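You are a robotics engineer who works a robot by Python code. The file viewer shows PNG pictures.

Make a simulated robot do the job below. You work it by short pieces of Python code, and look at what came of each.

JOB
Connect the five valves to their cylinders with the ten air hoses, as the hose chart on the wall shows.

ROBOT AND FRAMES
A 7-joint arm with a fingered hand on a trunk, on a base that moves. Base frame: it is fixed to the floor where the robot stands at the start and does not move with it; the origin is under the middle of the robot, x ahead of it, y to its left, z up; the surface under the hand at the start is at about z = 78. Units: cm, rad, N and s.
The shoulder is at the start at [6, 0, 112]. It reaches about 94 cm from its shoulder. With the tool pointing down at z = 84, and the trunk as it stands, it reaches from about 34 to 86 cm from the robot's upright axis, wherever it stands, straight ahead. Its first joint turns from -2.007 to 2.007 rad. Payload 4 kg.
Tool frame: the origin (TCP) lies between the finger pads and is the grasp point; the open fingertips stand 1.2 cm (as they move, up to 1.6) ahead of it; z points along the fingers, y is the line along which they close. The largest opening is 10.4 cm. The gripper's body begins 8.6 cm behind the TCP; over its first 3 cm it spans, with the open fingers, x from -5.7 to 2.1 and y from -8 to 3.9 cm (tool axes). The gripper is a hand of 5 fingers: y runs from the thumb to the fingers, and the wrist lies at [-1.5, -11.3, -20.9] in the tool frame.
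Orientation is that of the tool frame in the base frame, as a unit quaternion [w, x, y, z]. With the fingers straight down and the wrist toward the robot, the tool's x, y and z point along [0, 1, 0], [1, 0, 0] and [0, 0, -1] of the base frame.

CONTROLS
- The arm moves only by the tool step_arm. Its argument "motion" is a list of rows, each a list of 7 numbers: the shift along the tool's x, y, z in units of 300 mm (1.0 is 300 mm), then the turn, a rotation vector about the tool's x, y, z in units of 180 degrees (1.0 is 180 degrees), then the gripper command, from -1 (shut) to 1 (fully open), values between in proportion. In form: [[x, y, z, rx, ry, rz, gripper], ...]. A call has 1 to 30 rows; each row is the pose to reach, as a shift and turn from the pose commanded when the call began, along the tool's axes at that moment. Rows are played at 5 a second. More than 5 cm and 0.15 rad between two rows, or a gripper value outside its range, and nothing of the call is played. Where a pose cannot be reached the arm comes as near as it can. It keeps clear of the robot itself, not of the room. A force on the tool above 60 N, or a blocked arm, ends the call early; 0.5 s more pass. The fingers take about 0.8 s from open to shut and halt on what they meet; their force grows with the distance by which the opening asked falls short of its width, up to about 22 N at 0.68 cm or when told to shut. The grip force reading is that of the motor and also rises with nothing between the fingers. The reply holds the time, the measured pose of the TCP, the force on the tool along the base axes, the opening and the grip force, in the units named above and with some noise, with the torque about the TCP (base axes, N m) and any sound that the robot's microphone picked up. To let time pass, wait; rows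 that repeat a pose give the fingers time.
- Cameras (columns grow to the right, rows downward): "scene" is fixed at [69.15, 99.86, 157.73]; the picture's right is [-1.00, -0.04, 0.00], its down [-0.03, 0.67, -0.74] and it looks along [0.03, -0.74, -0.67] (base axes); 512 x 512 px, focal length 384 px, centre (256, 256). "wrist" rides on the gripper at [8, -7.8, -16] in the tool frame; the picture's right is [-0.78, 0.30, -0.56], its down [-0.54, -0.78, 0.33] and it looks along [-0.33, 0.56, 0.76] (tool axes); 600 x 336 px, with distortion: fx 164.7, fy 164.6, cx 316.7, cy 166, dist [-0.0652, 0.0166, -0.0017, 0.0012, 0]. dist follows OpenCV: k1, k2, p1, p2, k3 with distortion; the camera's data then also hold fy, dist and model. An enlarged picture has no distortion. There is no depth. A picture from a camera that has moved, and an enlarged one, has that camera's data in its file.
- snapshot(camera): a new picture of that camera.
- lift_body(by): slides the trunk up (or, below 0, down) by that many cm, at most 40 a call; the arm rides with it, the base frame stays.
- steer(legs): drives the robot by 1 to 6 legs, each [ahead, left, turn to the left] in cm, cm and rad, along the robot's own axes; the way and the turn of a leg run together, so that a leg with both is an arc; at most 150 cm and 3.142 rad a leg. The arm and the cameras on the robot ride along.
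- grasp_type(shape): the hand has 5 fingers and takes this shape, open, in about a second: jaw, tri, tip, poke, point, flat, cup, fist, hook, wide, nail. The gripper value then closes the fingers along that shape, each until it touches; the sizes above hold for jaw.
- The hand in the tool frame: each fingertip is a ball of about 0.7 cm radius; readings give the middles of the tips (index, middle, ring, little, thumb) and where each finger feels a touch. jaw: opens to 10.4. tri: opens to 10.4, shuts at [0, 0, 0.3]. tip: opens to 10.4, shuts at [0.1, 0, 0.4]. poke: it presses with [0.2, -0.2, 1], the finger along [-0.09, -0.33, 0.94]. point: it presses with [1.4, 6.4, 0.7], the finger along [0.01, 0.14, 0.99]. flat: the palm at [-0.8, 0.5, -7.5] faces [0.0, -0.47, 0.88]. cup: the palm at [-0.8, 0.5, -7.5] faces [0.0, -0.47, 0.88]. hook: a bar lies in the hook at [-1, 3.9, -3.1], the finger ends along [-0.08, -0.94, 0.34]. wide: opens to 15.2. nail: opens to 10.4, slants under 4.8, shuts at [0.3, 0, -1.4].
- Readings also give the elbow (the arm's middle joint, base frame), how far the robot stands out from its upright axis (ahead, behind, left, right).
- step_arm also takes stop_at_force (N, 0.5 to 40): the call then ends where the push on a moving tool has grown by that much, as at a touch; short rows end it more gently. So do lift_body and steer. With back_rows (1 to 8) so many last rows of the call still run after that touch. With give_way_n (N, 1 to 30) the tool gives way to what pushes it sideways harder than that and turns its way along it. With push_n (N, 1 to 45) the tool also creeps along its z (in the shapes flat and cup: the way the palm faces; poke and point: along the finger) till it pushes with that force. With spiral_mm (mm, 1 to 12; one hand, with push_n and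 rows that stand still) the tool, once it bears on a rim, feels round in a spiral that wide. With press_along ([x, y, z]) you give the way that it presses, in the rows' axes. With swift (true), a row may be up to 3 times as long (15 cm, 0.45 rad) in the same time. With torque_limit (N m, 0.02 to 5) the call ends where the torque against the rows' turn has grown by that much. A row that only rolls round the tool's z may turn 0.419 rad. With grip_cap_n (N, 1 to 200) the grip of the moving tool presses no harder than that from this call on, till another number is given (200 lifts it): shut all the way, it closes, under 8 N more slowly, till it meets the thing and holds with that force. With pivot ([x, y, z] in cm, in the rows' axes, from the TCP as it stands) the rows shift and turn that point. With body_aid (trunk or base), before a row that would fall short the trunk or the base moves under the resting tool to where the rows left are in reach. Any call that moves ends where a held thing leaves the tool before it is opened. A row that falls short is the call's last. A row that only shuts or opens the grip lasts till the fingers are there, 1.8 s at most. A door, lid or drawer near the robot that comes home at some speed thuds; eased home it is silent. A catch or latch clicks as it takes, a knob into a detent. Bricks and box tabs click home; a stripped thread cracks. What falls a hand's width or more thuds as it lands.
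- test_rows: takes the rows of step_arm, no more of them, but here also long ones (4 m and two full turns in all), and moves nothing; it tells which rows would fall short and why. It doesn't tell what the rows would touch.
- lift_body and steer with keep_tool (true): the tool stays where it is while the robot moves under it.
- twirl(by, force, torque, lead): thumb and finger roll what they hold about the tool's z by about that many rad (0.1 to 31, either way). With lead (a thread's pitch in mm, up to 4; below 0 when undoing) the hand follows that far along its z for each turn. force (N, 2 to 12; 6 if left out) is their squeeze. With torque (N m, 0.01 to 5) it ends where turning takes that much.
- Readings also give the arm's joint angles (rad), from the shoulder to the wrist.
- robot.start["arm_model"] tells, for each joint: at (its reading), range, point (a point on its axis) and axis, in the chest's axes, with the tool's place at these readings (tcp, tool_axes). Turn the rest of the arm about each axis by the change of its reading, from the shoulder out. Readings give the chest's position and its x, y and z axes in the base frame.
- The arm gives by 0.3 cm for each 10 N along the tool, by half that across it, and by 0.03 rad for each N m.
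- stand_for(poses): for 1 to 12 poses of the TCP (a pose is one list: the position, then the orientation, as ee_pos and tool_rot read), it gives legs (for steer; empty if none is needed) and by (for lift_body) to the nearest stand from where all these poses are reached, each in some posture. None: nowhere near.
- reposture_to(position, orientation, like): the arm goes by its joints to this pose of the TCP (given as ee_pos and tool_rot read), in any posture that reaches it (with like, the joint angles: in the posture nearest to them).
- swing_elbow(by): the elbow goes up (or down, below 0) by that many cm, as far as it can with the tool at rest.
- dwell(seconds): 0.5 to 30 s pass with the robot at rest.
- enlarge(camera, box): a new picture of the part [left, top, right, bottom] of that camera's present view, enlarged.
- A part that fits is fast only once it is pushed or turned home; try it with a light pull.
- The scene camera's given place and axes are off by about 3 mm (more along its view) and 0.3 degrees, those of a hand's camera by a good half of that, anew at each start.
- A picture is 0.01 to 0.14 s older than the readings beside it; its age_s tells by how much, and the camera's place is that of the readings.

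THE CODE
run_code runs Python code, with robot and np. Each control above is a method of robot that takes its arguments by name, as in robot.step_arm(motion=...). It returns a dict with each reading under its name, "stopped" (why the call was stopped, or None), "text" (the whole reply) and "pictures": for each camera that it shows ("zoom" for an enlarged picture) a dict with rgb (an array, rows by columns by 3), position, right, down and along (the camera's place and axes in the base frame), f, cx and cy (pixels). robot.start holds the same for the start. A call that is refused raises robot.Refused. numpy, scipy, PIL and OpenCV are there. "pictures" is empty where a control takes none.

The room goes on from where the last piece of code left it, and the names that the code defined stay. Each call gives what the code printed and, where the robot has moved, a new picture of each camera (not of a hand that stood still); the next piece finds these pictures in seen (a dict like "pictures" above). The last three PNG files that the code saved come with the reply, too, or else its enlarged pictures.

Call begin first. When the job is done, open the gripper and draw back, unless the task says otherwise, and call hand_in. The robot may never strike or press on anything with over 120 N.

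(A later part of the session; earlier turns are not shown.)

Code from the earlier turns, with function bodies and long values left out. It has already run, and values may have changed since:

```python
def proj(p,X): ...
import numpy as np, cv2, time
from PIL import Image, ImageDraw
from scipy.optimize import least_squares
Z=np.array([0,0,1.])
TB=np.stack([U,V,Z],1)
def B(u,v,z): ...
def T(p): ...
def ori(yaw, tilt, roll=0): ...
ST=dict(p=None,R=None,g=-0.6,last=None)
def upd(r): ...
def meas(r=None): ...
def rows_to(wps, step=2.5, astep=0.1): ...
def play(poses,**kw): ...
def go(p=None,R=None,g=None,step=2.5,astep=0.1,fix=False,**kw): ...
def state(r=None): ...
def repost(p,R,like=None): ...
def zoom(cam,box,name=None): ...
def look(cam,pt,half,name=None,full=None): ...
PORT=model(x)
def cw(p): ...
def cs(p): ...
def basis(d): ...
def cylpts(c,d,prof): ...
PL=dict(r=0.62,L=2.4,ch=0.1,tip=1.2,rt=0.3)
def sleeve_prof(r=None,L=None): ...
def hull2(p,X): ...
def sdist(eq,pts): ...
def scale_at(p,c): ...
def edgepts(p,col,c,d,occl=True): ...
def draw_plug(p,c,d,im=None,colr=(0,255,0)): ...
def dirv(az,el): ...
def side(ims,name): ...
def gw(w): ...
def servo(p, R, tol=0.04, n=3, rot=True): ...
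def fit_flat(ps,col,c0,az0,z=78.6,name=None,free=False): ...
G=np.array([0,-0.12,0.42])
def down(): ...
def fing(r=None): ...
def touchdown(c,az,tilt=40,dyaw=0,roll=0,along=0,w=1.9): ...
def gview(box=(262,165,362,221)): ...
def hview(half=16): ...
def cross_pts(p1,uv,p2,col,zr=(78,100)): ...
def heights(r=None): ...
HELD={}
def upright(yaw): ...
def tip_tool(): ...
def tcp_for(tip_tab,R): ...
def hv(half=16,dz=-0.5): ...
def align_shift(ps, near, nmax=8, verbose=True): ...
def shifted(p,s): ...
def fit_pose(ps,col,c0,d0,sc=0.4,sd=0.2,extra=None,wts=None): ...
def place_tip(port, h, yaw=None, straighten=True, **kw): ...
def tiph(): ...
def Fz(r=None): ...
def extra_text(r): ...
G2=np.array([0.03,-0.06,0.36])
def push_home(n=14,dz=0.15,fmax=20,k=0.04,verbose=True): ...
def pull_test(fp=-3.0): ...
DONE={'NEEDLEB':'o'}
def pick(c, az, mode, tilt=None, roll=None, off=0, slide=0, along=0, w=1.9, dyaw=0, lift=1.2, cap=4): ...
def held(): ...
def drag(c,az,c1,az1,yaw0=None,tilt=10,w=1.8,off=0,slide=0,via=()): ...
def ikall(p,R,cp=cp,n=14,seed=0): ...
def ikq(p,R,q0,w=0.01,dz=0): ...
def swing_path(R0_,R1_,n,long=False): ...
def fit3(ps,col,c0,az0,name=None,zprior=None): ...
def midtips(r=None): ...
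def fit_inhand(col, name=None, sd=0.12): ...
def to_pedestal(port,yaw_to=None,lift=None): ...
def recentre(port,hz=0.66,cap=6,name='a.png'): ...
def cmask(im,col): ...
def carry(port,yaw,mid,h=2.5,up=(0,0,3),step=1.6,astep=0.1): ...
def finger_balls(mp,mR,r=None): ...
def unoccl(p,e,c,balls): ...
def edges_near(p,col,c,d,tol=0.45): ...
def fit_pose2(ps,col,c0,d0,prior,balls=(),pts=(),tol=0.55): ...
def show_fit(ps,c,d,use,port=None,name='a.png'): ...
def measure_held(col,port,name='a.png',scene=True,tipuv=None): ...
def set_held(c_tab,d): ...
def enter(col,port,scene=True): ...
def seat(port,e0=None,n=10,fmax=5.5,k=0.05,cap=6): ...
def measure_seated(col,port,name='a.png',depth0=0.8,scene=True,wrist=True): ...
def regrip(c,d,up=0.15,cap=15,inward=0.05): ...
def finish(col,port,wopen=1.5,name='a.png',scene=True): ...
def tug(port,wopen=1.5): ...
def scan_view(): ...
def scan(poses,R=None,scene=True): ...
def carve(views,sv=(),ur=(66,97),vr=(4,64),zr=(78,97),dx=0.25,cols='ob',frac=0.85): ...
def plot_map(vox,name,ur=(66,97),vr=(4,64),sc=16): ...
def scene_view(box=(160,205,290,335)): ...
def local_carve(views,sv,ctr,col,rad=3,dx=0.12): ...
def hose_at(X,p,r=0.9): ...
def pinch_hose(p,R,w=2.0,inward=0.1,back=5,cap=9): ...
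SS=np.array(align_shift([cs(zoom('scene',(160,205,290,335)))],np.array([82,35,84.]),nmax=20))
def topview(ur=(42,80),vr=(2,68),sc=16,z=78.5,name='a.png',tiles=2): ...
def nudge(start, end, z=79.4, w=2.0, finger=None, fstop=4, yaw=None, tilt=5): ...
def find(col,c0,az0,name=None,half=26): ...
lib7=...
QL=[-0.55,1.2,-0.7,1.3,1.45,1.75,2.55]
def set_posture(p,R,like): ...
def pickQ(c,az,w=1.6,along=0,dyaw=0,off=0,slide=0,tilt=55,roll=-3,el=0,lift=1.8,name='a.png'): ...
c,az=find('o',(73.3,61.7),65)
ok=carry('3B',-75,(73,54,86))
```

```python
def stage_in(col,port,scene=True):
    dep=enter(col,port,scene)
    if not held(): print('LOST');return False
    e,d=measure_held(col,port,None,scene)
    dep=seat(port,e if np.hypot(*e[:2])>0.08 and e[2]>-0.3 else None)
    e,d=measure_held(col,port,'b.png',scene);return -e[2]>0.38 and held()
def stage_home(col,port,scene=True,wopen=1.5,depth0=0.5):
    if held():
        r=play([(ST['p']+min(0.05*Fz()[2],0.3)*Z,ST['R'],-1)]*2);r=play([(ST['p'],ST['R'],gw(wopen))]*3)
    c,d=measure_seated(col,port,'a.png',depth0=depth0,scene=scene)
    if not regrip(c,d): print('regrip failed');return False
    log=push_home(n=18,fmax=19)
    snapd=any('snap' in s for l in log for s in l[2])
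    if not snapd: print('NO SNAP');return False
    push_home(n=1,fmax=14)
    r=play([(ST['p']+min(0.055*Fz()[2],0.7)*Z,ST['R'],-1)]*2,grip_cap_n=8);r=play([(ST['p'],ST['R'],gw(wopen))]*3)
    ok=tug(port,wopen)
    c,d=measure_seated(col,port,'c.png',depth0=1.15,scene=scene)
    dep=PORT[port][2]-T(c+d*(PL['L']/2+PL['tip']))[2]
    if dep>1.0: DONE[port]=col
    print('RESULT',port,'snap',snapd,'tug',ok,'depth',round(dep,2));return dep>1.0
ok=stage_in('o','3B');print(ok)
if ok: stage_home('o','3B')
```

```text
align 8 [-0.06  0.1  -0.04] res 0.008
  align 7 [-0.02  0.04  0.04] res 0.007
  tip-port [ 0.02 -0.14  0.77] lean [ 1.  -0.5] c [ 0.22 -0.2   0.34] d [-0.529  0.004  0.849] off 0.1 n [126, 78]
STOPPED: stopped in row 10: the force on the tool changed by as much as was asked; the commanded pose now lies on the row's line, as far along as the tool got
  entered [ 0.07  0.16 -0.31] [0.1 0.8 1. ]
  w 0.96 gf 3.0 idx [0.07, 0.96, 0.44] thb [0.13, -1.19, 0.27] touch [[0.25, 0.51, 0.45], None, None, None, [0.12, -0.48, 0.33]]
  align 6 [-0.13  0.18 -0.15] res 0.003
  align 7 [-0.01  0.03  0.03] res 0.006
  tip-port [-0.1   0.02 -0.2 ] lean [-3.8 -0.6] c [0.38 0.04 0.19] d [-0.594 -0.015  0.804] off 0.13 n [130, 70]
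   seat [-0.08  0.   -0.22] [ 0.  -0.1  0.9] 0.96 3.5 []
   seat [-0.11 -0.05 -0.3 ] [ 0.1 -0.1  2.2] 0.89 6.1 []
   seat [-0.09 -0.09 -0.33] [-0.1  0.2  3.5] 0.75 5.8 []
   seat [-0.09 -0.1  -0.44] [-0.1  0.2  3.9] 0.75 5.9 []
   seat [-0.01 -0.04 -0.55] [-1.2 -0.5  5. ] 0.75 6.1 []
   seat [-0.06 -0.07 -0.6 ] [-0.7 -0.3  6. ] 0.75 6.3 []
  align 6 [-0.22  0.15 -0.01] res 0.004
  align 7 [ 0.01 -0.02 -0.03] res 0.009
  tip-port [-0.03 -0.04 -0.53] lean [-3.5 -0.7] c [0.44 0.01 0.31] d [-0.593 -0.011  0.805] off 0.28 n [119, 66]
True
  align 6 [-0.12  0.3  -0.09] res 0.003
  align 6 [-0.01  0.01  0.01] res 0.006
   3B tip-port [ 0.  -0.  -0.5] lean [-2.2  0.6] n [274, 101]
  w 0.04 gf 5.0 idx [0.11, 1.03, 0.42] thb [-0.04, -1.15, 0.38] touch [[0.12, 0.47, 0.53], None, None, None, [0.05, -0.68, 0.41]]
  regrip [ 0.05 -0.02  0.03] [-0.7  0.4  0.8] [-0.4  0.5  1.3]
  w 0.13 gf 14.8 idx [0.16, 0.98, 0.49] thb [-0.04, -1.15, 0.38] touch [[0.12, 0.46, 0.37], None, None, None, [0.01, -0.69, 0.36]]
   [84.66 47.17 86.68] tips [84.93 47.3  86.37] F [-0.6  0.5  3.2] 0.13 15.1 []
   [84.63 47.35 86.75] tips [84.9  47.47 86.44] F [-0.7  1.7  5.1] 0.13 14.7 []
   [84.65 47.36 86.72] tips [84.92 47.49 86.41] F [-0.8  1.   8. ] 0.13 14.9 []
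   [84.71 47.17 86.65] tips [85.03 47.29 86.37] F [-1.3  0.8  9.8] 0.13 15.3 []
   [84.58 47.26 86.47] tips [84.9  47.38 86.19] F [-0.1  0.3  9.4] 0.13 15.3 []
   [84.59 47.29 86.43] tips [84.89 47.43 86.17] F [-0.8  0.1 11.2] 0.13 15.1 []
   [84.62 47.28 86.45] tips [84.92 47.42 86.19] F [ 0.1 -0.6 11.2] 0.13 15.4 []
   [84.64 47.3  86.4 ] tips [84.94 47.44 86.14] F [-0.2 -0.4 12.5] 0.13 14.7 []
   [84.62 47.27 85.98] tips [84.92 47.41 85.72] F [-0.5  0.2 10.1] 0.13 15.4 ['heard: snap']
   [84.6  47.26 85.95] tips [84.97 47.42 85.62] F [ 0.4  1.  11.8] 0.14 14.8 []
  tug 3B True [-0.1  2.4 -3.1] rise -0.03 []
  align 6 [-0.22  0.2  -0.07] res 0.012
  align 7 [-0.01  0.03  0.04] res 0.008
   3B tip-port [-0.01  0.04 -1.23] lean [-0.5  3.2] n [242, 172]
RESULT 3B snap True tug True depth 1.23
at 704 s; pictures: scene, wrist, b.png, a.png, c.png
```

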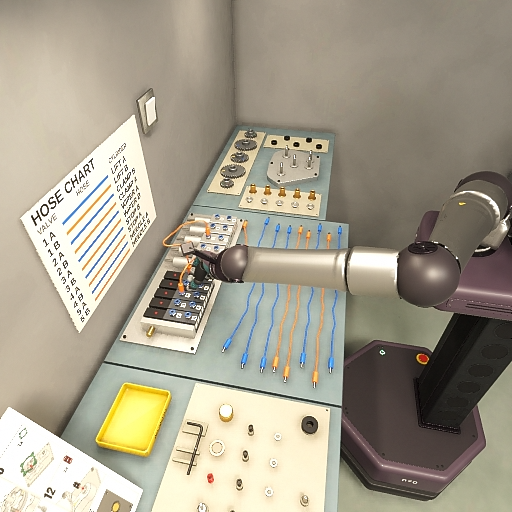

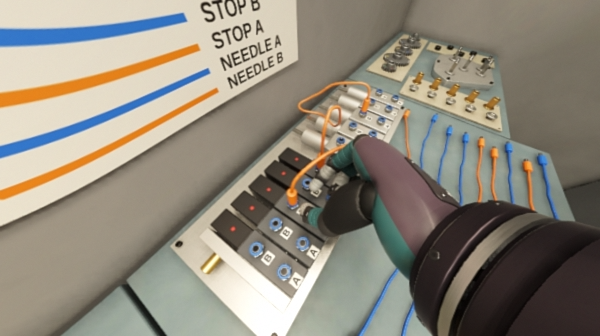

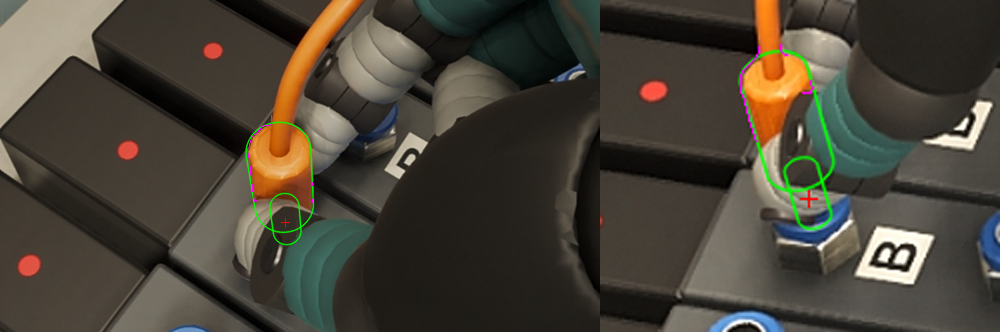

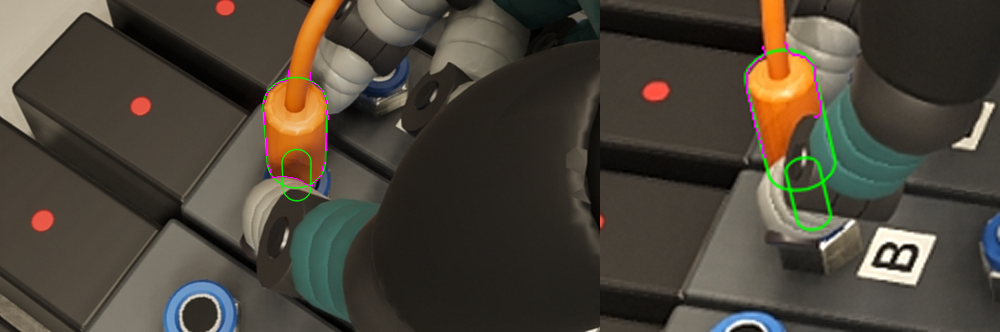

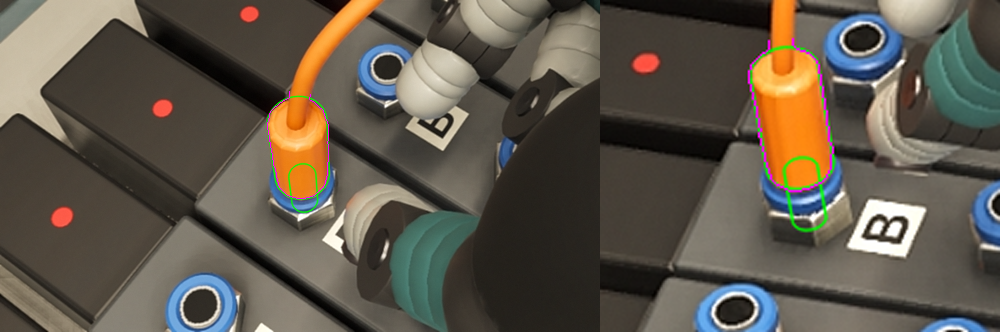

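```python
def park():
    go(T(ST['p'])+[-4,3,6],step=1.2,stop_at_force=4);p=T(ST['p']);go((min(p[0],70),p[1],102),step=3)
    go((64,30,104),ori(-50,25),step=3.5);go((64,4,106),ori(-40,20),step=3.5);upd(robot.dwell(seconds=.5))
def overview(ur=(42,82)):
    topview(ur=ur);Image.fromarray(zoom('scene',(140,185,300,345))['rgb']).save('b.png')
park();overview((56,82));state()
```

```text
t 713.8 tcp [ 64.14   4.19 105.75] F [-0.2 -0.5 -0.1] M [ 0.02 -0.02 -0.01] w 1.92 gf 0.1 q [ 0.46  0.38 -0.33  1.78  0.97  0.52 -0.67] elb [ 30.  26. 144.] chest [ 12.6  32.3 111.4]
at 714 s; pictures: scene, wrist, a.png, b.png
```

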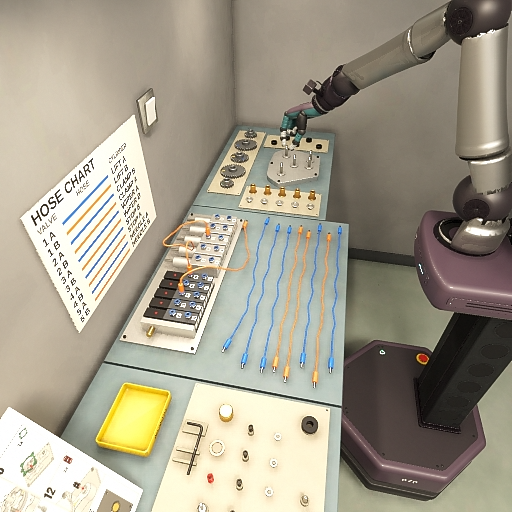

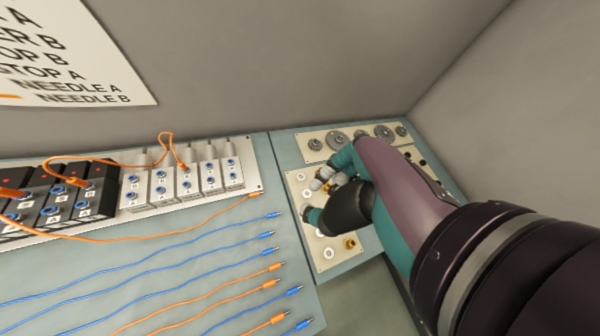

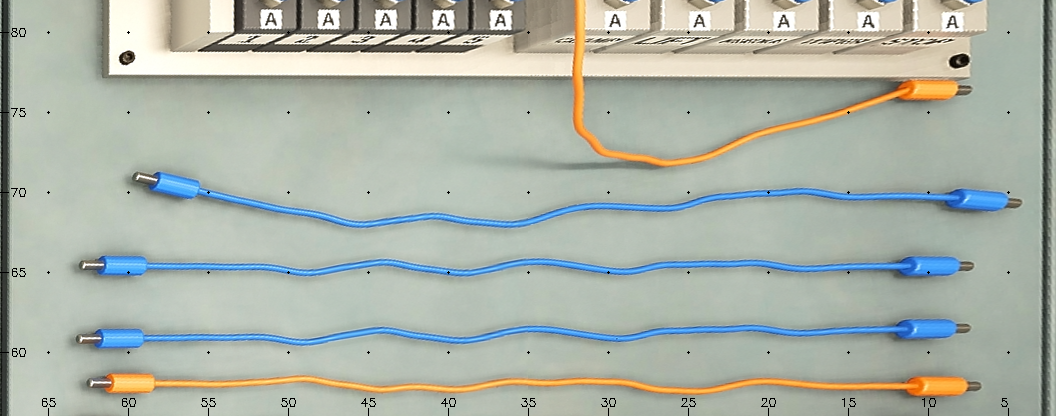

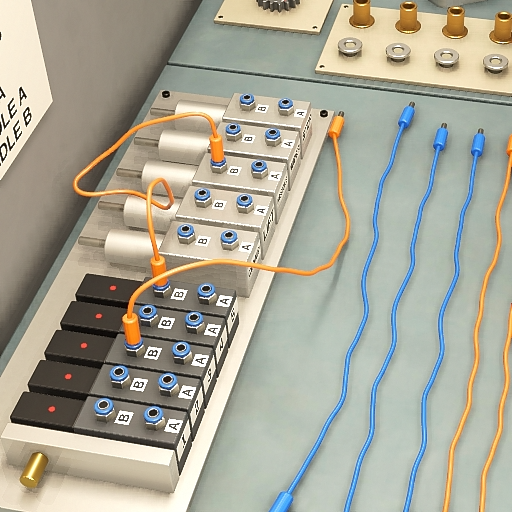

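```python
c,az=find('o',(76.4,10.2),-88,'c.png')
def sweep(pts,finger='index',yaw=0,w=2.0,fstop=4,tilt=5):
    R=ori(yaw,tilt);b=np.array([0,-(w/2+0.85),0.3]) if finger=='thumb' else np.array([0,w/2+0.7,0.42]);pts=np.array(pts,float);pg=B(*pts[0])-R@b
    go(T(pg)+[0,0,6],R,gw(w),step=2.5);go(T(pg)+[0,0,1.6],step=1.0,stop_at_force=4);servo(pg+1.6*Z,R,n=2,tol=0.1)
    r=go(T(ST['p'])-[0,0,1.6],step=0.25,stop_at_force=2.5);print(' down',heights(),Fz().round(1),r.get('touch'))
    for a,b_ in zip(pts[:-1],pts[1:]):
        r=go(T(ST['p'])+b_-a,step=0.3,stop_at_force=fstop);print(' leg',heights(),Fz().round(1),r.get('touch'))
        if r['stopped']: break
    dd=pts[-2]-pts[-1];go(T(ST['p'])+dd/np.linalg.norm(dd)*0.2+[0,0,4],step=1.2)
go((72,8,92),ori(0,5),step=3)
sweep([(c[0]+1.25,9.8,79.3),(c[0]+0.2,9.8,79.3),(c[0]-0.6,9.8,78.95),(74.2,9.8,78.95)])
go((64,4,104),ori(-40,20),step=3);topview(ur=(62,82),vr=(2,36),sc=24,tiles=1)
```

```text
plug [76.35 10.2  78.6 ] az -90.6 el 0 res 0.65
 down [79.62, 79.66] [ 0.5 -0.   2. ] [[0.33, 1.88, 1.26], None, None, None, None]
STOPPED: stopped in row 4: the force on the tool changed by as much as was asked; the commanded pose now lies on the row's line, as far along as the tool got
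 leg [79.64, 79.6] [-0.6 -0.1  0.4] [[0.26, 1.81, 1.17], None, None, None, None]
at 727 s; pictures: scene, wrist, c.png, a.png
```

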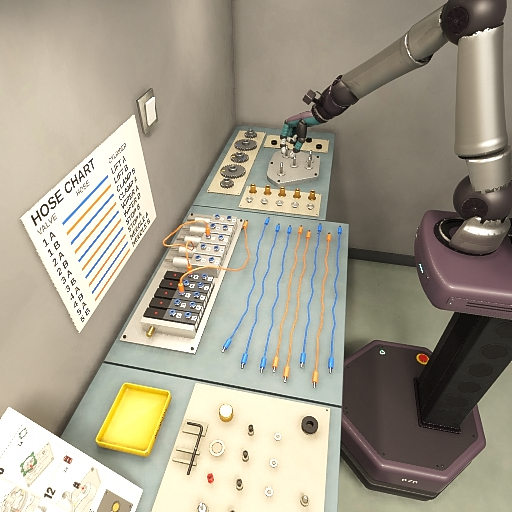

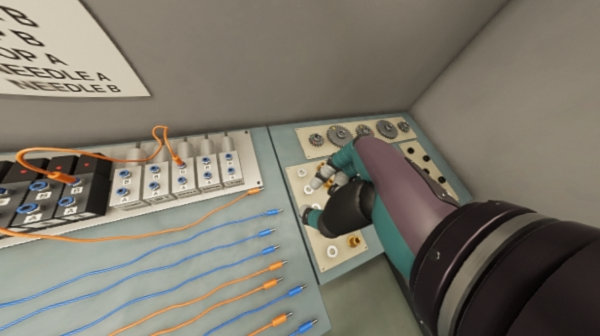

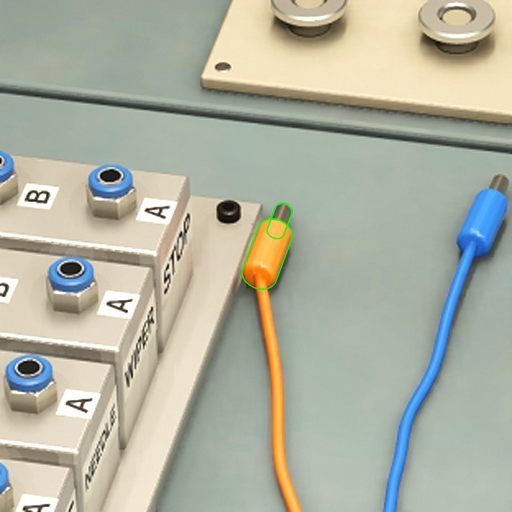

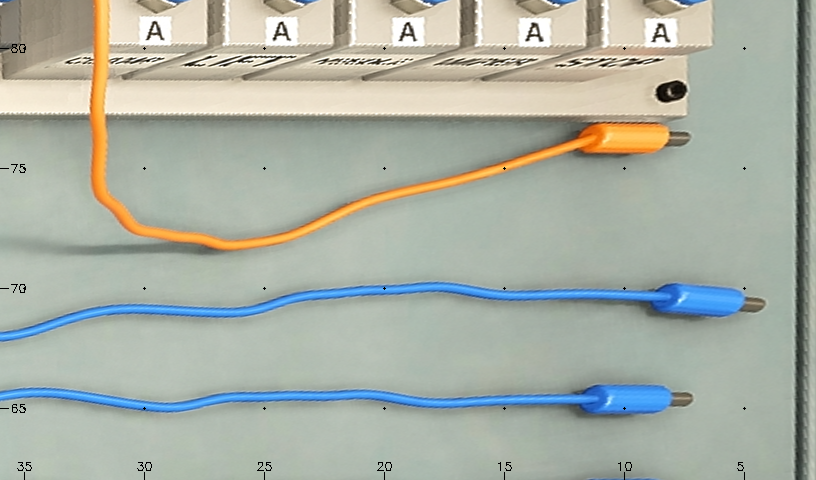

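```python
def blob_sweep(pts,yaw=-90,tilt=10,fstop=4,touch=True):
    R=ori(yaw,tilt);pts=np.array(pts,float);pg=B(*pts[0])-R@G2
    go(T(pg)+[0,0,7],R,gw(0.25),step=2.5);go(T(pg)+[0,0,1.6],step=1.0,stop_at_force=4);servo(pg+1.6*Z,R,n=2,tol=0.1)
    r=go(T(ST['p'])-[0,0,2.0 if touch else 1.6],step=0.2,stop_at_force=2);print(' down',heights(),Fz().round(1),r.get('touch'))
    if touch: go(T(ST['p'])+[0,0,0.08])
    for a,b_ in zip(pts[:-1],pts[1:]):
        r=go(T(ST['p'])+b_-a,step=0.3,stop_at_force=fstop);print(' leg',heights(),Fz().round(1))
        if r['stopped']: break
    dd=pts[-2]-pts[-1];go(T(ST['p'])+dd/np.linalg.norm(dd)*0.3+[0,0,5],step=1.2)
go((72,14,94),ori(-80,10),step=3)
blob_sweep([(76.2,15.5,78.85),(72.2,15.0,78.85)],yaw=-80)
go((64,4,104),ori(-40,20),step=3);topview(ur=(62,82),vr=(2,36),sc=24,tiles=1)
```

```text
STOPPED: stopped in row 10: the force on the tool changed by as much as was asked; the commanded pose now lies on the row's line, as far along as the tool got
 down [78.79, 78.99] [-1.2  1.3  0.4] [[0.53, 0.91, 0.68], None, None, None, None]
 leg [78.79, 79.0] [ 0.1 -0.6  0.3]
at 746 s; pictures: scene, wrist, a.png
```

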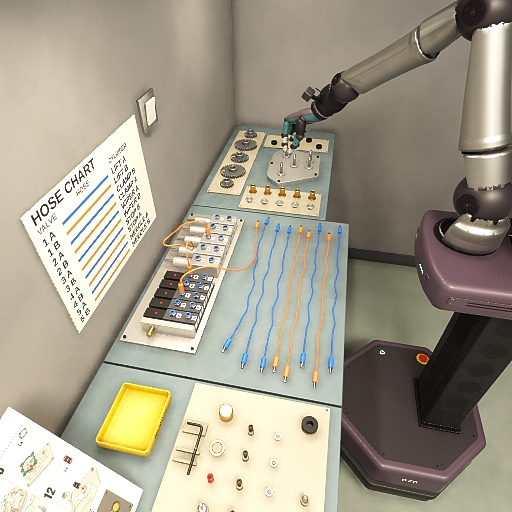

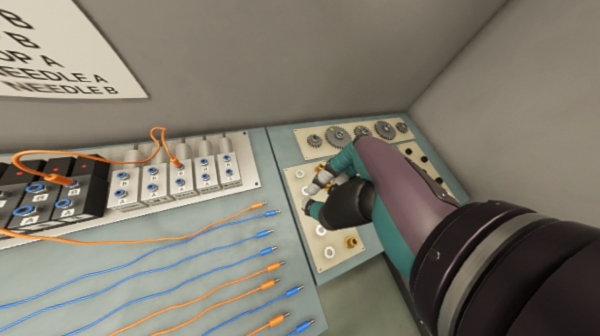

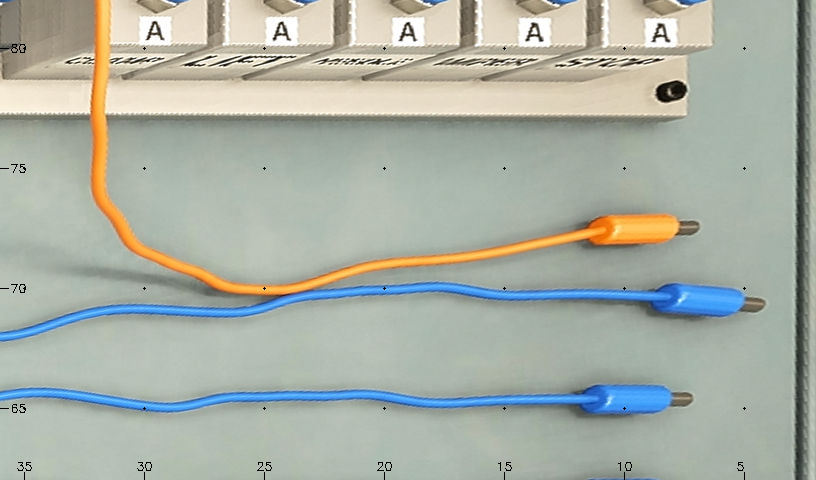

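```python
c,az=find('o',(72.4,9.7),-88,'c.png')
go((68,14,96),ori(0,-45),step=3);state()
ok=pickQ(c,az);print(ok);state()
if ok:
    ok=carry('WIPERB',-45,(73,15,86))
    if ok: e,d=measure_held('o','WIPERB','b.png')
```

```text
plug [72.41  9.82 78.6 ] az -88.2 el 0 res 0.6
t 749.4 tcp [67.92 13.91 96.02] F [ 0.4  0.7 -0.2] M [-0.01  0.03  0.01] w 0.44 gf 0.0 q [-0.63  0.84 -0.96  1.98  0.25 -0.13 -0.4 ] elb [ 39.  48. 135.] chest [ 12.7  32.6 111.6]
STOPPED: stopped in row 15: the force on the tool changed by as much as was asked; the commanded pose now lies on the row's line, as far along as the tool got
 down [-0.17 -0.03  0.07] [78.89, 78.84] [-0.5 -0.2  2. ] [None, None, None, None, [0.17, -2.05, 1.31]]
 shut [78.77, 78.9] [-0.2 -0.3  1.5] 0.68
 pressed 3 [78.67, 78.8] [-0.9  0.9  6. ]
  w 0.72 gf 1.7 idx [0.08, 1.14, 0.42] thb [-0.15, -1.36, 0.3] touch [[0.25, 1.06, 0.91], None, None, None, [0.09, -1.21, 0.82]]
  w 0.76 gf 3.2 idx [0.08, 1.14, 0.42] thb [0.09, -1.12, 0.3] touch [[0.07, 0.58, 0.44], None, None, None, [0.16, -0.56, 0.31]]
 spread 2.26
True
t 764.0 tcp [72.74 10.14 80.58] F [ 0.1 -0.3  0.5] M [0.   0.   0.02] w 0.76 gf 3.2 q [-0.55  1.47 -0.91  1.72  0.54 -0.37 -0.3 ] elb [ 48.  51. 115.] chest [ 12.7  32.5 111.6]
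  w 0.7 gf 3.7 idx [0.08, 1.14, 0.42] thb [0.09, -1.12, 0.3] touch [[0.09, 0.59, 0.51], None, None, None, [0.06, -0.56, 0.26]]
STOPPED: stopped in row 4: the held thing left the tool; the commanded pose is now the measured one
t 770.8 tcp [75.1  15.66 87.73] F [ 0.2  0.5 -0.1] M [0.01 0.01 0.  ] w 0.0 gf 3.3 q [ 0.63  0.86  0.25  1.8  -0.37 -0.34  0.86] elb [ 40.  17. 134.] chest [ 12.7  32.4 111.6]
  w 0.0 gf 3.3 idx [0.23, 0.64, 0.37] thb [0.01, -0.76, 0.29] touch None
at 771 s; pictures: scene, wrist, c.png, a.png
```

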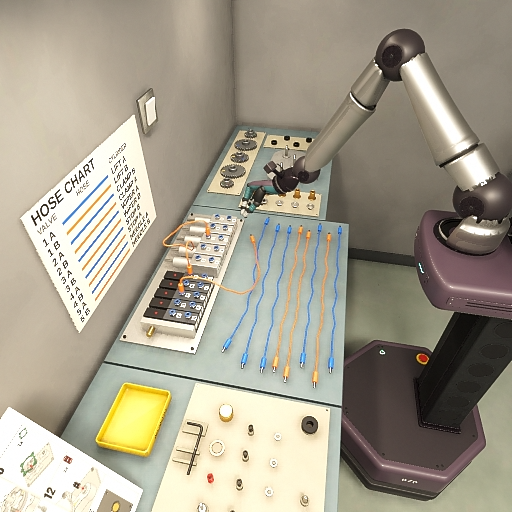

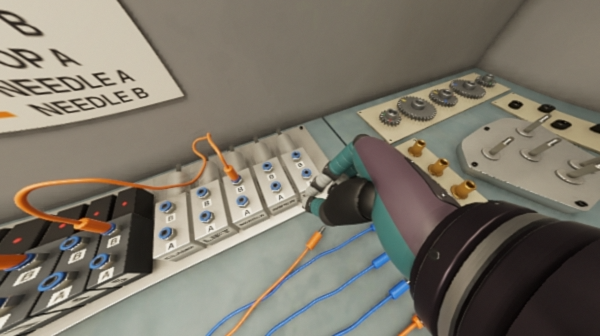

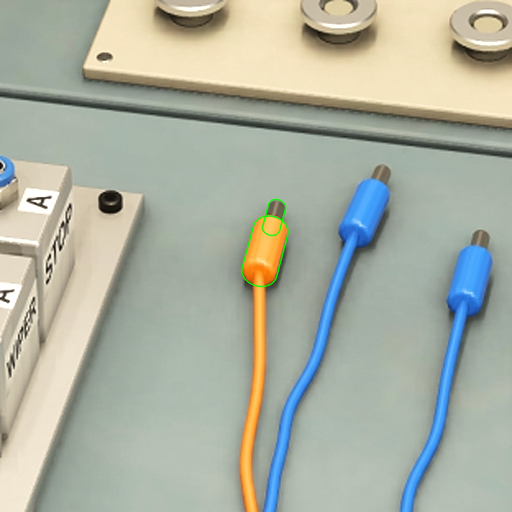

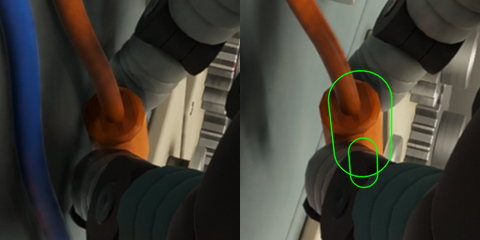

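```python
ST['g']=-1;DROPS=3
go((68,8,100),ori(-40,20),gw(1.6),step=3);topview(ur=(62,82),vr=(2,46),sc=22,tiles=1)
```

```text
at 773 s; pictures: scene, wrist, a.png
```

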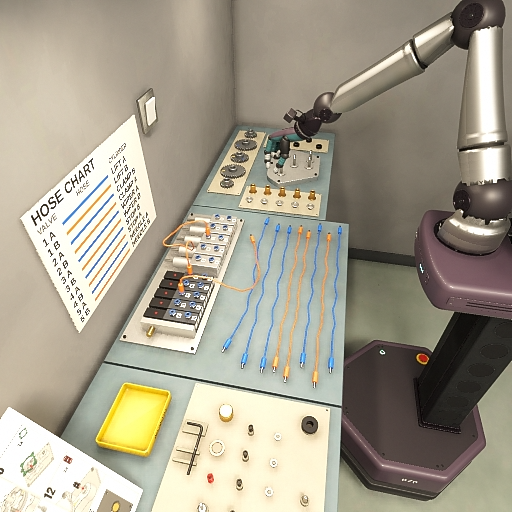

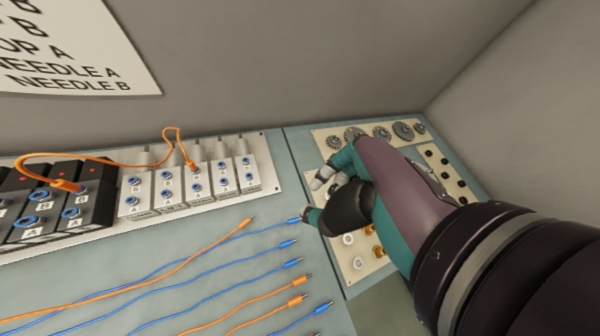

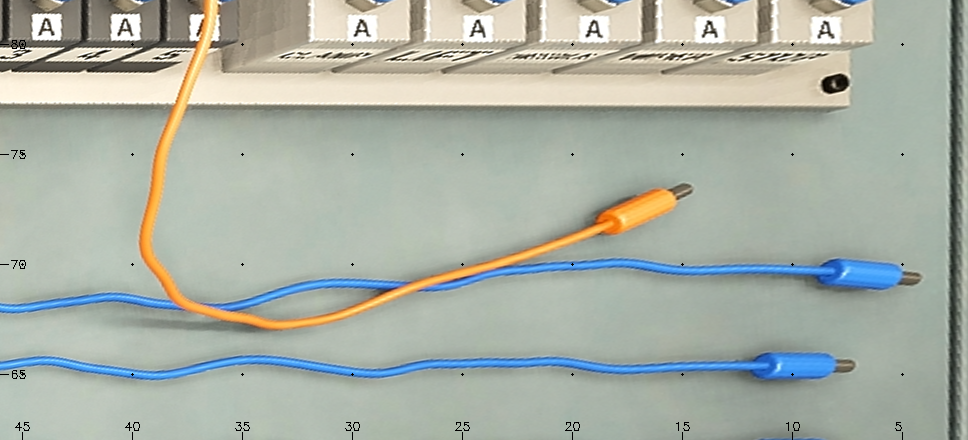

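```python
def inhand(col,update=True):
    mp,mR=meas();pa=cw(gview());mid=mp+mR@midtips();y=mR[:,1];d0=mR@HELD['d0'];c0=mp+mR@HELD['c0'];o=np.cross(y,d0);o/=np.linalg.norm(o)
    def prior(c,d):
        e=c-mid;e=e-d*(e@d)
        return np.array([(e@y)/0.1,((c-c0)@o)/0.25,((c-c0)@d0)/0.25,((d-d0)@y)/0.035,((d-d0)@o)/0.12])
    c,d,use=fit_pose2([pa],col,c0,d0,prior,finger_balls(mp,mR),tol=0.45)
    if update: HELD['c']=mR.T@(c-mp);HELD['d']=mR.T@d
    off=float((c-mid)@np.cross(y,d));dt=mR.T@d;l=ST['last']
    print('  inhand off',round(off,2),'angle',round(np.degrees(np.arctan2(-dt[0],dt[2])),1),'c',(mR.T@(c-mp)).round(2),'gf',l['gripper_force'],'w',l['width'],'n',[len(e) for p,e in use])
    return off,show_fit([pa],c,d,use,None,None)[0][60:300,170:410]
def centre_on(port,col,R=None,cap=9):
    R=ST['R'] if R is None else R
    top=PORT[port];p0=ST['p'].copy();tgt=B(*top)+(0.6+1.2)*Z-R@HELD['c'];a=p0.copy();a[2]=tgt[2]
    r=play(rows_to([(a,ST['R'],-1),(tgt,R,-1)],1.5,0.08))
    if r['stopped'] or not held(): print('LOST');return False
    e=tgt-meas()[0];r=play(rows_to([(ST['p']+e-0.7*Z,ST['R'],-1)],0.35)*1)
    off,i0=inhand(col,False);hz=top[2]+0.6
    dz=np.mean(heights())-hz
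    r=play(rows_to([(ST['p']-(dz-off+0.03)*Z,ST['R'],-1)],0.12)+[(ST['p']-(dz-off+0.03)*Z,ST['R'],-1)]*2);print('  contact',heights(),Fz().round(1))
    r=play([(ST['p'],ST['R'],-1)]*2,grip_cap_n=1)
    for i in range(6):
        dz=np.mean(heights())-hz
        if dz<0.06 or Fz()[2]>5: break
        r=play([(ST['p']-0.1*Z,ST['R'],-1)]*3);print('  push',heights(),Fz().round(1),r['gripper_force'])
    r=play([(ST['p'],ST['R'],-1)]*3,grip_cap_n=4);r=play([(ST['p']+0.15*Z,ST['R'],-1)]*3,grip_cap_n=cap)
    mp,mR=meas();d=mR@HELD['d0'];d[2]=0;d/=np.linalg.norm(d);mid=mp+mR@midtips();c=mp+mR@HELD['c0'];set_held(T(mid+d*((c-mid)@d)),d)
    r=go(T(ST['p'])+[0,0,2],step=0.5);fing();off,i1=inhand(col);side([i0,i1],'b.png');return held()
c,az=find('o',(72.4,17),-68,'c.png')
go((68,18,94),ori(az+90,-45),step=3)
ok=pickQ(c,az);print(ok)
if ok: inhand('o',False);ok=centre_on('STOPA','o');print(ok)
```

```text
plug [72.35 17.23 78.6 ] az -65.8 el 0 res 0.65
STOPPED: stopped in row 15: the force on the tool changed by as much as was asked; the commanded pose now lies on the row's line, as far along as the tool got
 down [ 0.13 -0.06  0.07] [78.89, 78.82] [-0.2 -0.2  2.7] [None, None, None, None, [0.18, -2.04, 1.26]]
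 shut [78.7, 78.78] [ 0.2 -0.4  1. ] 0.69
 pressed 3 [78.61, 78.85] [-1.4  0.4  6.7]
  w 0.67 gf 2.2 idx [0.13, 1.11, 0.43] thb [-0.2, -1.24, 0.26] touch [[0.29, 1.15, 0.98], None, None, None, [-0.01, -0.95, 0.81]]
  w 0.72 gf 2.6 idx [0.13, 1.11, 0.43] thb [0.02, -1.17, 0.28] touch [[0.16, 0.6, 0.41], None, None, None, [0.08, -0.59, 0.43]]
 spread 2.28
True
  inhand off 0.21 angle 34.1 c [ 0.19 -0.02  0.55] gf 2.6 w 0.72 n [101]
  inhand off 0.25 angle 37.6 c [ 0.21 -0.03  0.55] gf 3.4 w 0.59 n [101]
  contact [84.93, 84.98] [ 0.5 -0.2  0.6]
  push [84.84, 85.05] [ 0.3 -0.1  1.1] 0.8
  push [84.62, 84.83] [0.5 0.4 1.2] 1.4
  w 0.76 gf 4.1 idx [0.1, 1.1, 0.36] thb [-0.14, -1.21, 0.27] touch [[0.04, 0.59, 0.4], None, None, None, [-0.13, -0.6, 0.26]]
  inhand off 0.05 angle 37.4 c [-0.03 -0.06  0.42] gf 4.1 w 0.76 n [101]
True
at 802 s; pictures: scene, wrist, c.png, a.png, b.png
```

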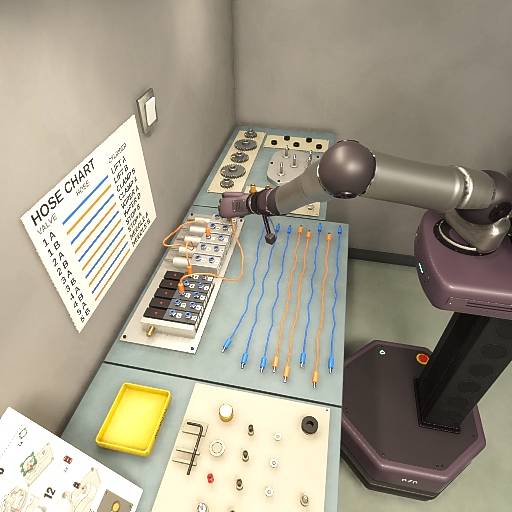

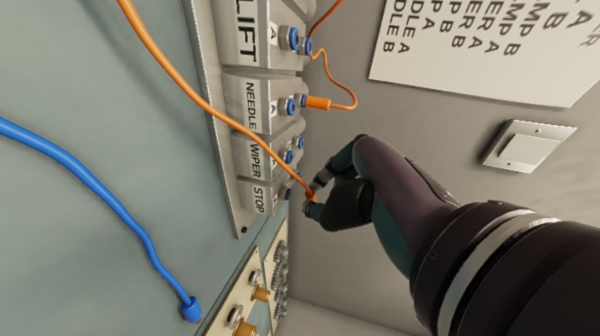

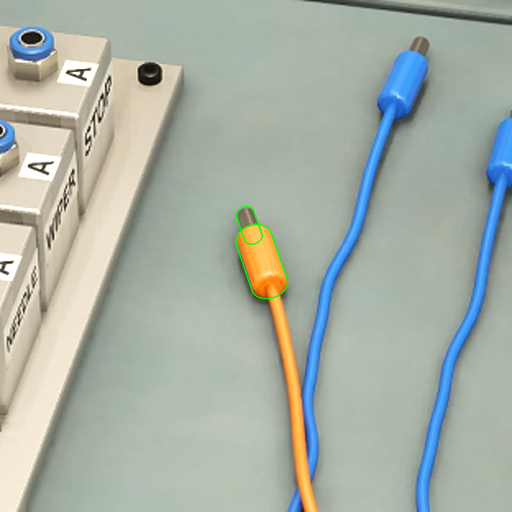

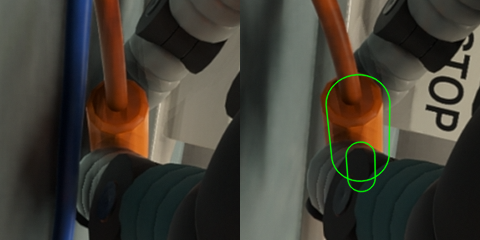

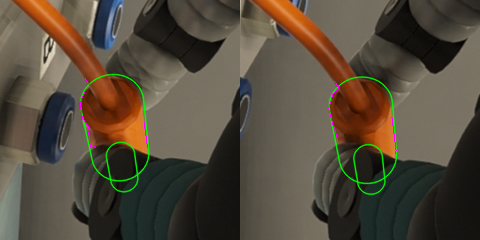

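```python
def carry(port,yaw,mid,col,h=2.5,up=(0,0,3),step=1.6,astep=0.1):
    R1=upright(yaw);p0=ST['p'].copy();R0_=ST['R']
    a=p0+TB@np.array(up,float);m=B(*mid)
    poses=rows_to([(a,R0_,-1)],1.0)
    _,ang,tw=swing_path(R0_,R1,2);n=int(np.ceil(max(np.hypot(ang,tw)/astep,np.linalg.norm(m-a)/step)))
    Rs,_,_=swing_path(R0_,R1,n)
    for i,R in enumerate(Rs): poses.append((a+(m-a)*(i+1)/n,R,-1))
    r=play(poses);fing()
    if r['stopped'] or not held(): print('LOST');return False
    off,im=inhand(col)
    p1=B(*tcp_for(PORT[port]+[0,0,h],R1));m2=m+(p1-m)*0.35;m2[2]=max(p1[2],m[2])
    r=play(rows_to([(m2,R1,-1),(p1,R1,-1)],1.4));state();fing();return held() and not r['stopped']
ok=carry('WIPERB',-75,(74,15,87),'o',up=(-4,0,0))
if ok: e,d=measure_held('o','WIPERB','b.png')
```

```text
w 0.85 gf 4.3 idx [0.1, 1.1, 0.36] thb [-0.14, -1.21, 0.27] touch [[0.08, 0.54, 0.38], None, None, None, [0.01, -0.65, 0.27]]
  inhand off 0.13 angle 34.7 c [ 0.16 -0.01  0.29] gf 4.3 w 0.85 n [173]
t 810.8 tcp [84.03 18.49 89.17] F [ 0.1 -0.8 -1. ] M [0.   0.   0.01] w 0.85 gf 3.8 q [-0.25  1.02 -0.56  1.55  0.92 -0.09  0.7 ] elb [ 47.  40. 130.] chest [ 12.8  32.6 111.7]
  w 0.85 gf 3.8 idx [0.1, 1.1, 0.36] thb [-0.14, -1.21, 0.27] touch [[0.09, 0.59, 0.35], None, None, None, [-0.04, -0.6, 0.32]]
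  align 2 [-0.01  0.4   0.23] res 0.065
  align 7 [-0.05  0.18  0.14] res 0.019
  tip-port [-0.8  -0.07  2.21] lean [-6.1 -1.4] c [-0.3  -0.11  0.48] d [-0.684  0.007  0.729] off -0.13 n [103, 41]
at 811 s; pictures: scene, wrist, b.png
```

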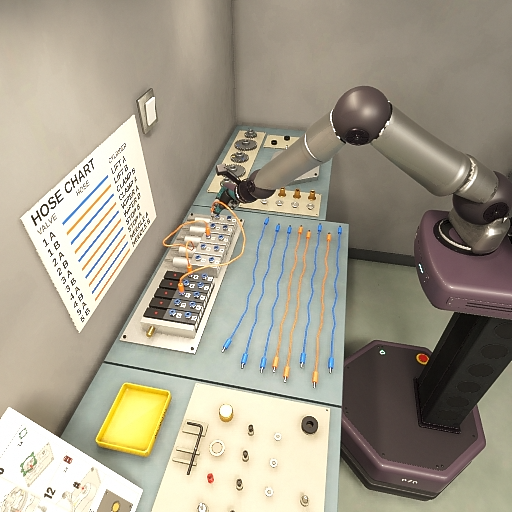

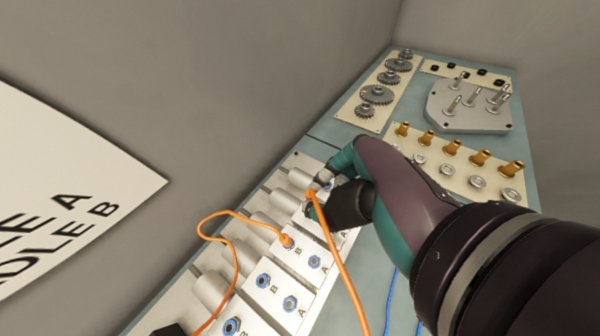

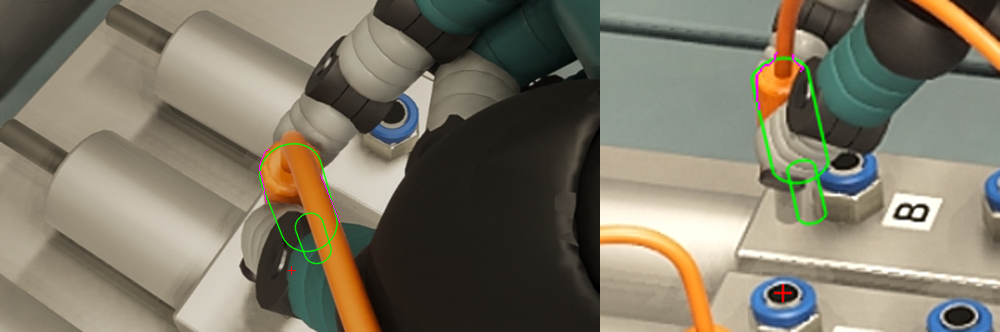

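```python
def wrist_shift(near,fw=None):
    ps=[cw(zoom('wrist',b)) for b in ((200,140,400,252),(200,224,400,336),(130,140,330,252))]
    return align_shift(ps,near,nmax=10)
def measure_held(col,port,name='a.png',scene=True,tipuv=None,tol=None,wrist=True):
    mp,mR=meas();near=PORT[port];ch,dh=HELD['c0'],HELD['d0'];tight=HELD.get('tight',False)
    pa=cw(gview());sw=wrist_shift(near);ps=[shifted(pa,sw)] if wrist else [];mp=mp+sw;pts=[]
    if scene:
        pb=cs(look('scene',T(mp+mR@ch)-[0,0,1.5],36));ss=align_shift([pb],near);ps.append(shifted(pb,ss))
        if tipuv is not None:
            x0,y0,p=HELD['crop'];pts=[(p,((tipuv[0]-600)/2+x0,tipuv[1]/2+y0))]
    mid=mp+mR@midtips();y=mR[:,1];d0=mR@dh;c0=mp+mR@ch;o=np.cross(y,d0);o/=np.linalg.norm(o)
    k=0.5 if tight else 1
    def prior(c,d):
        e=c-mid;al=e@d;e=e-d*al
        return np.array([(e@y)/0.1,((c-c0)@o)/0.25/k,((c-c0)@d0)/0.25/k,((d-d0)@y)/0.035,((d-d0)@o)/0.12/k])
    c,d,use=fit_pose2(ps,col,c0,d0,prior,finger_balls(mp,mR),pts,tol=tol or (0.25 if tight else 0.5))
    HELD['c']=mR.T@(c-mp);HELD['d']=mR.T@d;HELD['s']=sw
    tip=T(c+d*(PL['L']/2+PL['tip']))
    print('  tip-port',(tip-near).round(2),'lean',np.degrees(T(d)[:2]).round(1),'c',HELD['c'].round(2),'d',HELD['d'].round(3),'off',round(float((c-mid)@o),2),'n',[len(e) for p,e in use])
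    show_fit(ps,c,d,use,port,name)
    return tip-near,d
def fit_pose2(ps,col,c0,d0,prior,balls=(),pts=(),tol=0.55):
    a,b=basis(d0)
    def un(x):
        d=d0+a*x[3]+b*x[4];return c0+x[:3],d/np.linalg.norm(d)
    x=np.zeros(5)
    for k,tl in ((min(0.15,tol/4),tol),(0.05,min(0.3,tol*0.7)),(0.03,min(0.2,tol*0.5))):
        c,d=un(x);use=[(p,unoccl(p,edges_near(p,col,c,d,tl),c,balls)) for p in ps];use=[(p,e) for p,e in use if len(e)>8]
        def f(x):
            c,d=un(x);out=[]
            for p,e in use:
                sc=scale_at(p,c);s=(sdist(hull2(p,cylpts(c,d,sleeve_prof()))[1],e)+0.5)/sc
                out.append(np.sign(s)*k*np.sqrt(np.log1p((s/k)**2))/0.03*np.sqrt(3.0/sc))
            for p,uv in pts: out.append((proj(p,c+d*(PL['L']/2+PL['tip']))-np.array(uv))/scale_at(p,c)/0.04)
            out.append(prior(c,d));return np.concatenate(out)
        x=least_squares(f,x).x
    return un(x)+(use,)
def lock_held(): HELD['c0']=HELD['c'].copy();HELD['d0']=HELD['d'].copy();HELD['tight']=True
HELD['c']=np.array([0.16,-0.01,0.29]);HELD['d']=np.array([-0.569,0,0.822]);lock_held()
e,d=measure_held('o','WIPERB','b.png',tipuv=(792,215))
```

```text
align 3 [-0.08  0.32  0.08] res 0.098
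  align 7 [-0.06  0.19  0.15] res 0.021
  tip-port [-0.37 -0.01  2.21] lean [1.6 1.3] c [-0.07 -0.08  0.45] d [-0.575 -0.004  0.818] off 0.03 n [75, 38]
at 811 s; pictures: b.png
```

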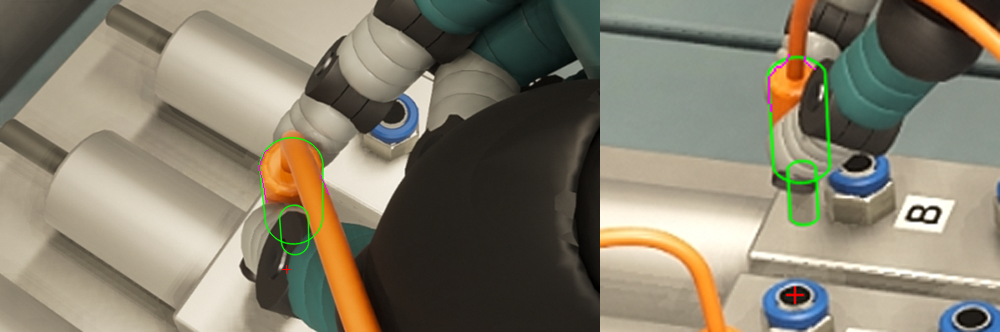

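```python
lock_held();place_tip('WIPERB',0.7);e,d=measure_held('o','WIPERB','b.png');fing()
```

```text
align 1 [-0.09  0.28  0.02] res 0.003
  align 6 [-0.04  0.14  0.1 ] res 0.018
  tip-port [0.03 0.06 0.48] lean [-0.6 -0.5] c [-0.17 -0.07  0.57] d [-0.589  0.002  0.808] off 0.02 n [78, 39]
  w 0.86 gf 3.7 idx [0.1, 1.1, 0.36] thb [-0.14, -1.21, 0.27] touch [[0.04, 0.58, 0.39], None, None, None, [0.03, -0.58, 0.24]]
at 812 s; pictures: scene, wrist, b.png
```

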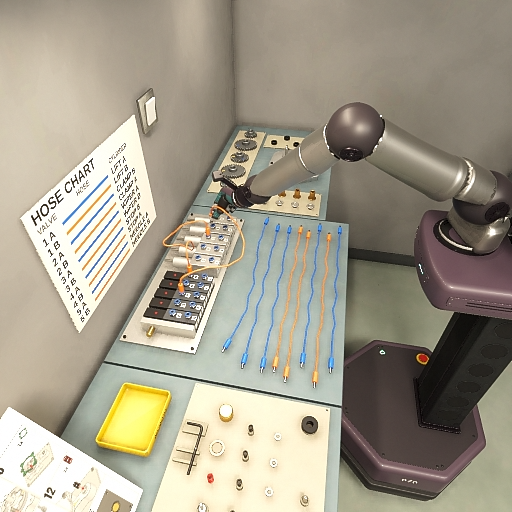

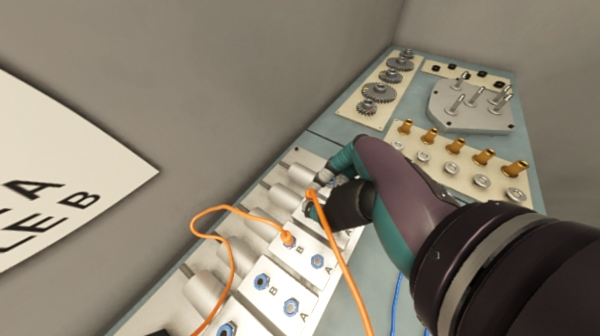

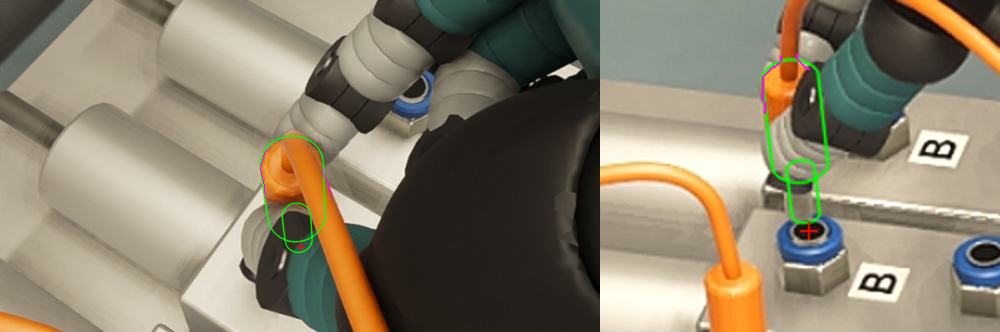

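```python
def holes(p,minarea=12):
    im=p['rgb'];hsv=cv2.cvtColor(im,cv2.COLOR_RGB2HSV)
    blue=((hsv[...,0]>98)&(hsv[...,0]<120)&(hsv[...,1]>85)&(hsv[...,2]>60)).astype(np.uint8)
    blue=cv2.morphologyEx(blue,cv2.MORPH_CLOSE,np.ones((3,3),np.uint8))
    cn,hi=cv2.findContours(blue,cv2.RETR_CCOMP,cv2.CHAIN_APPROX_NONE);out=[]
    if hi is None: return out
    for q,h in zip(cn,hi[0]):
        if h[3]<0 or len(q)<12: continue
        a=cv2.contourArea(q);A=cv2.contourArea(cn[h[3]])
        if a<minarea*1.5 or a<0.17*A or a>0.55*A: continue
        (x,y),(w1,w2),_=cv2.fitEllipse(q)
        if abs(np.pi*w1*w2/4/a-1)>0.08: continue
        out.append((x+.5,y+.5,a))
    return out
print(wrist_shift(PORT['WIPERB']))
def enter2(port,bias=(0,0)):
    place_tip(port,0.35,straighten=False);e=tiph()-PORT[port]+np.array([*bias,0]);q=ST['p']-TB@np.array([e[0],e[1],0])*0.7
    r=play(rows_to([(q-0.25*Z,ST['R'],-1),(q-1.7*Z,ST['R'],-1)],0.12),stop_at_force=2.5)
    e=tiph()-PORT[port];print('  entered',e.round(2),Fz().round(1));fing();return -e[2]
lock_held();enter2('WIPERB',(0.05,0));e,d=measure_held('o','WIPERB',None)
seat('WIPERB',e if np.hypot(*e[:2])>0.08 and e[2]>-0.3 else None,cap=9);e,d=measure_held('o','WIPERB','b.png')
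```

```text
align 3 [-0.08  0.26  0.12] res 0.016
[-0.04   0.273  0.115]
STOPPED: stopped in row 8: the force on the tool changed by as much as was asked; the commanded pose now lies on the row's line, as far along as the tool got
  entered [-0.04 -0.02  0.2 ] [-0.5  0.3  2.3]
  w 0.57 gf 5.2 idx [0.17, 1.02, 0.45] thb [-0.14, -1.21, 0.27] touch [[0.15, 0.51, 0.41], None, None, None, [0.03, -0.57, 0.35]]
  align 3 [-0.05  0.32  0.13] res 0.016
  align 6 [-0.05  0.21  0.18] res 0.013
  tip-port [0.16 0.12 0.17] lean [1.1 0. ] c [-0.17 -0.11  0.74] d [-0.565 -0.001  0.825] off 0.07 n [83, 41]
   seat [ 0.08  0.12 -0.04] [-0.2 -0.   0.6] 0.74 4.1 []
   seat [ 0.14  0.11 -0.1 ] [0.1 0.1 2.6] 0.73 9.2 []
   seat [ 0.17  0.13 -0.11] [ 0.1 -0.5  5.4] 0.66 9.2 []
   seat [ 0.14  0.13 -0.06] [-0.2  0.   7.3] 0.66 9.4 []
  align 3 [-0.14  0.25 -0.02] res 0.01
  align 5 [-0.02  0.13  0.1 ] res 0.009
  tip-port [-0.09 -0.17  0.07] lean [-3.  -1.1] c [-0.02  0.07  0.5 ] d [-0.625 -0.002  0.78 ] off 0.02 n [95, 40]
at 820 s; pictures: scene, wrist, b.png
```

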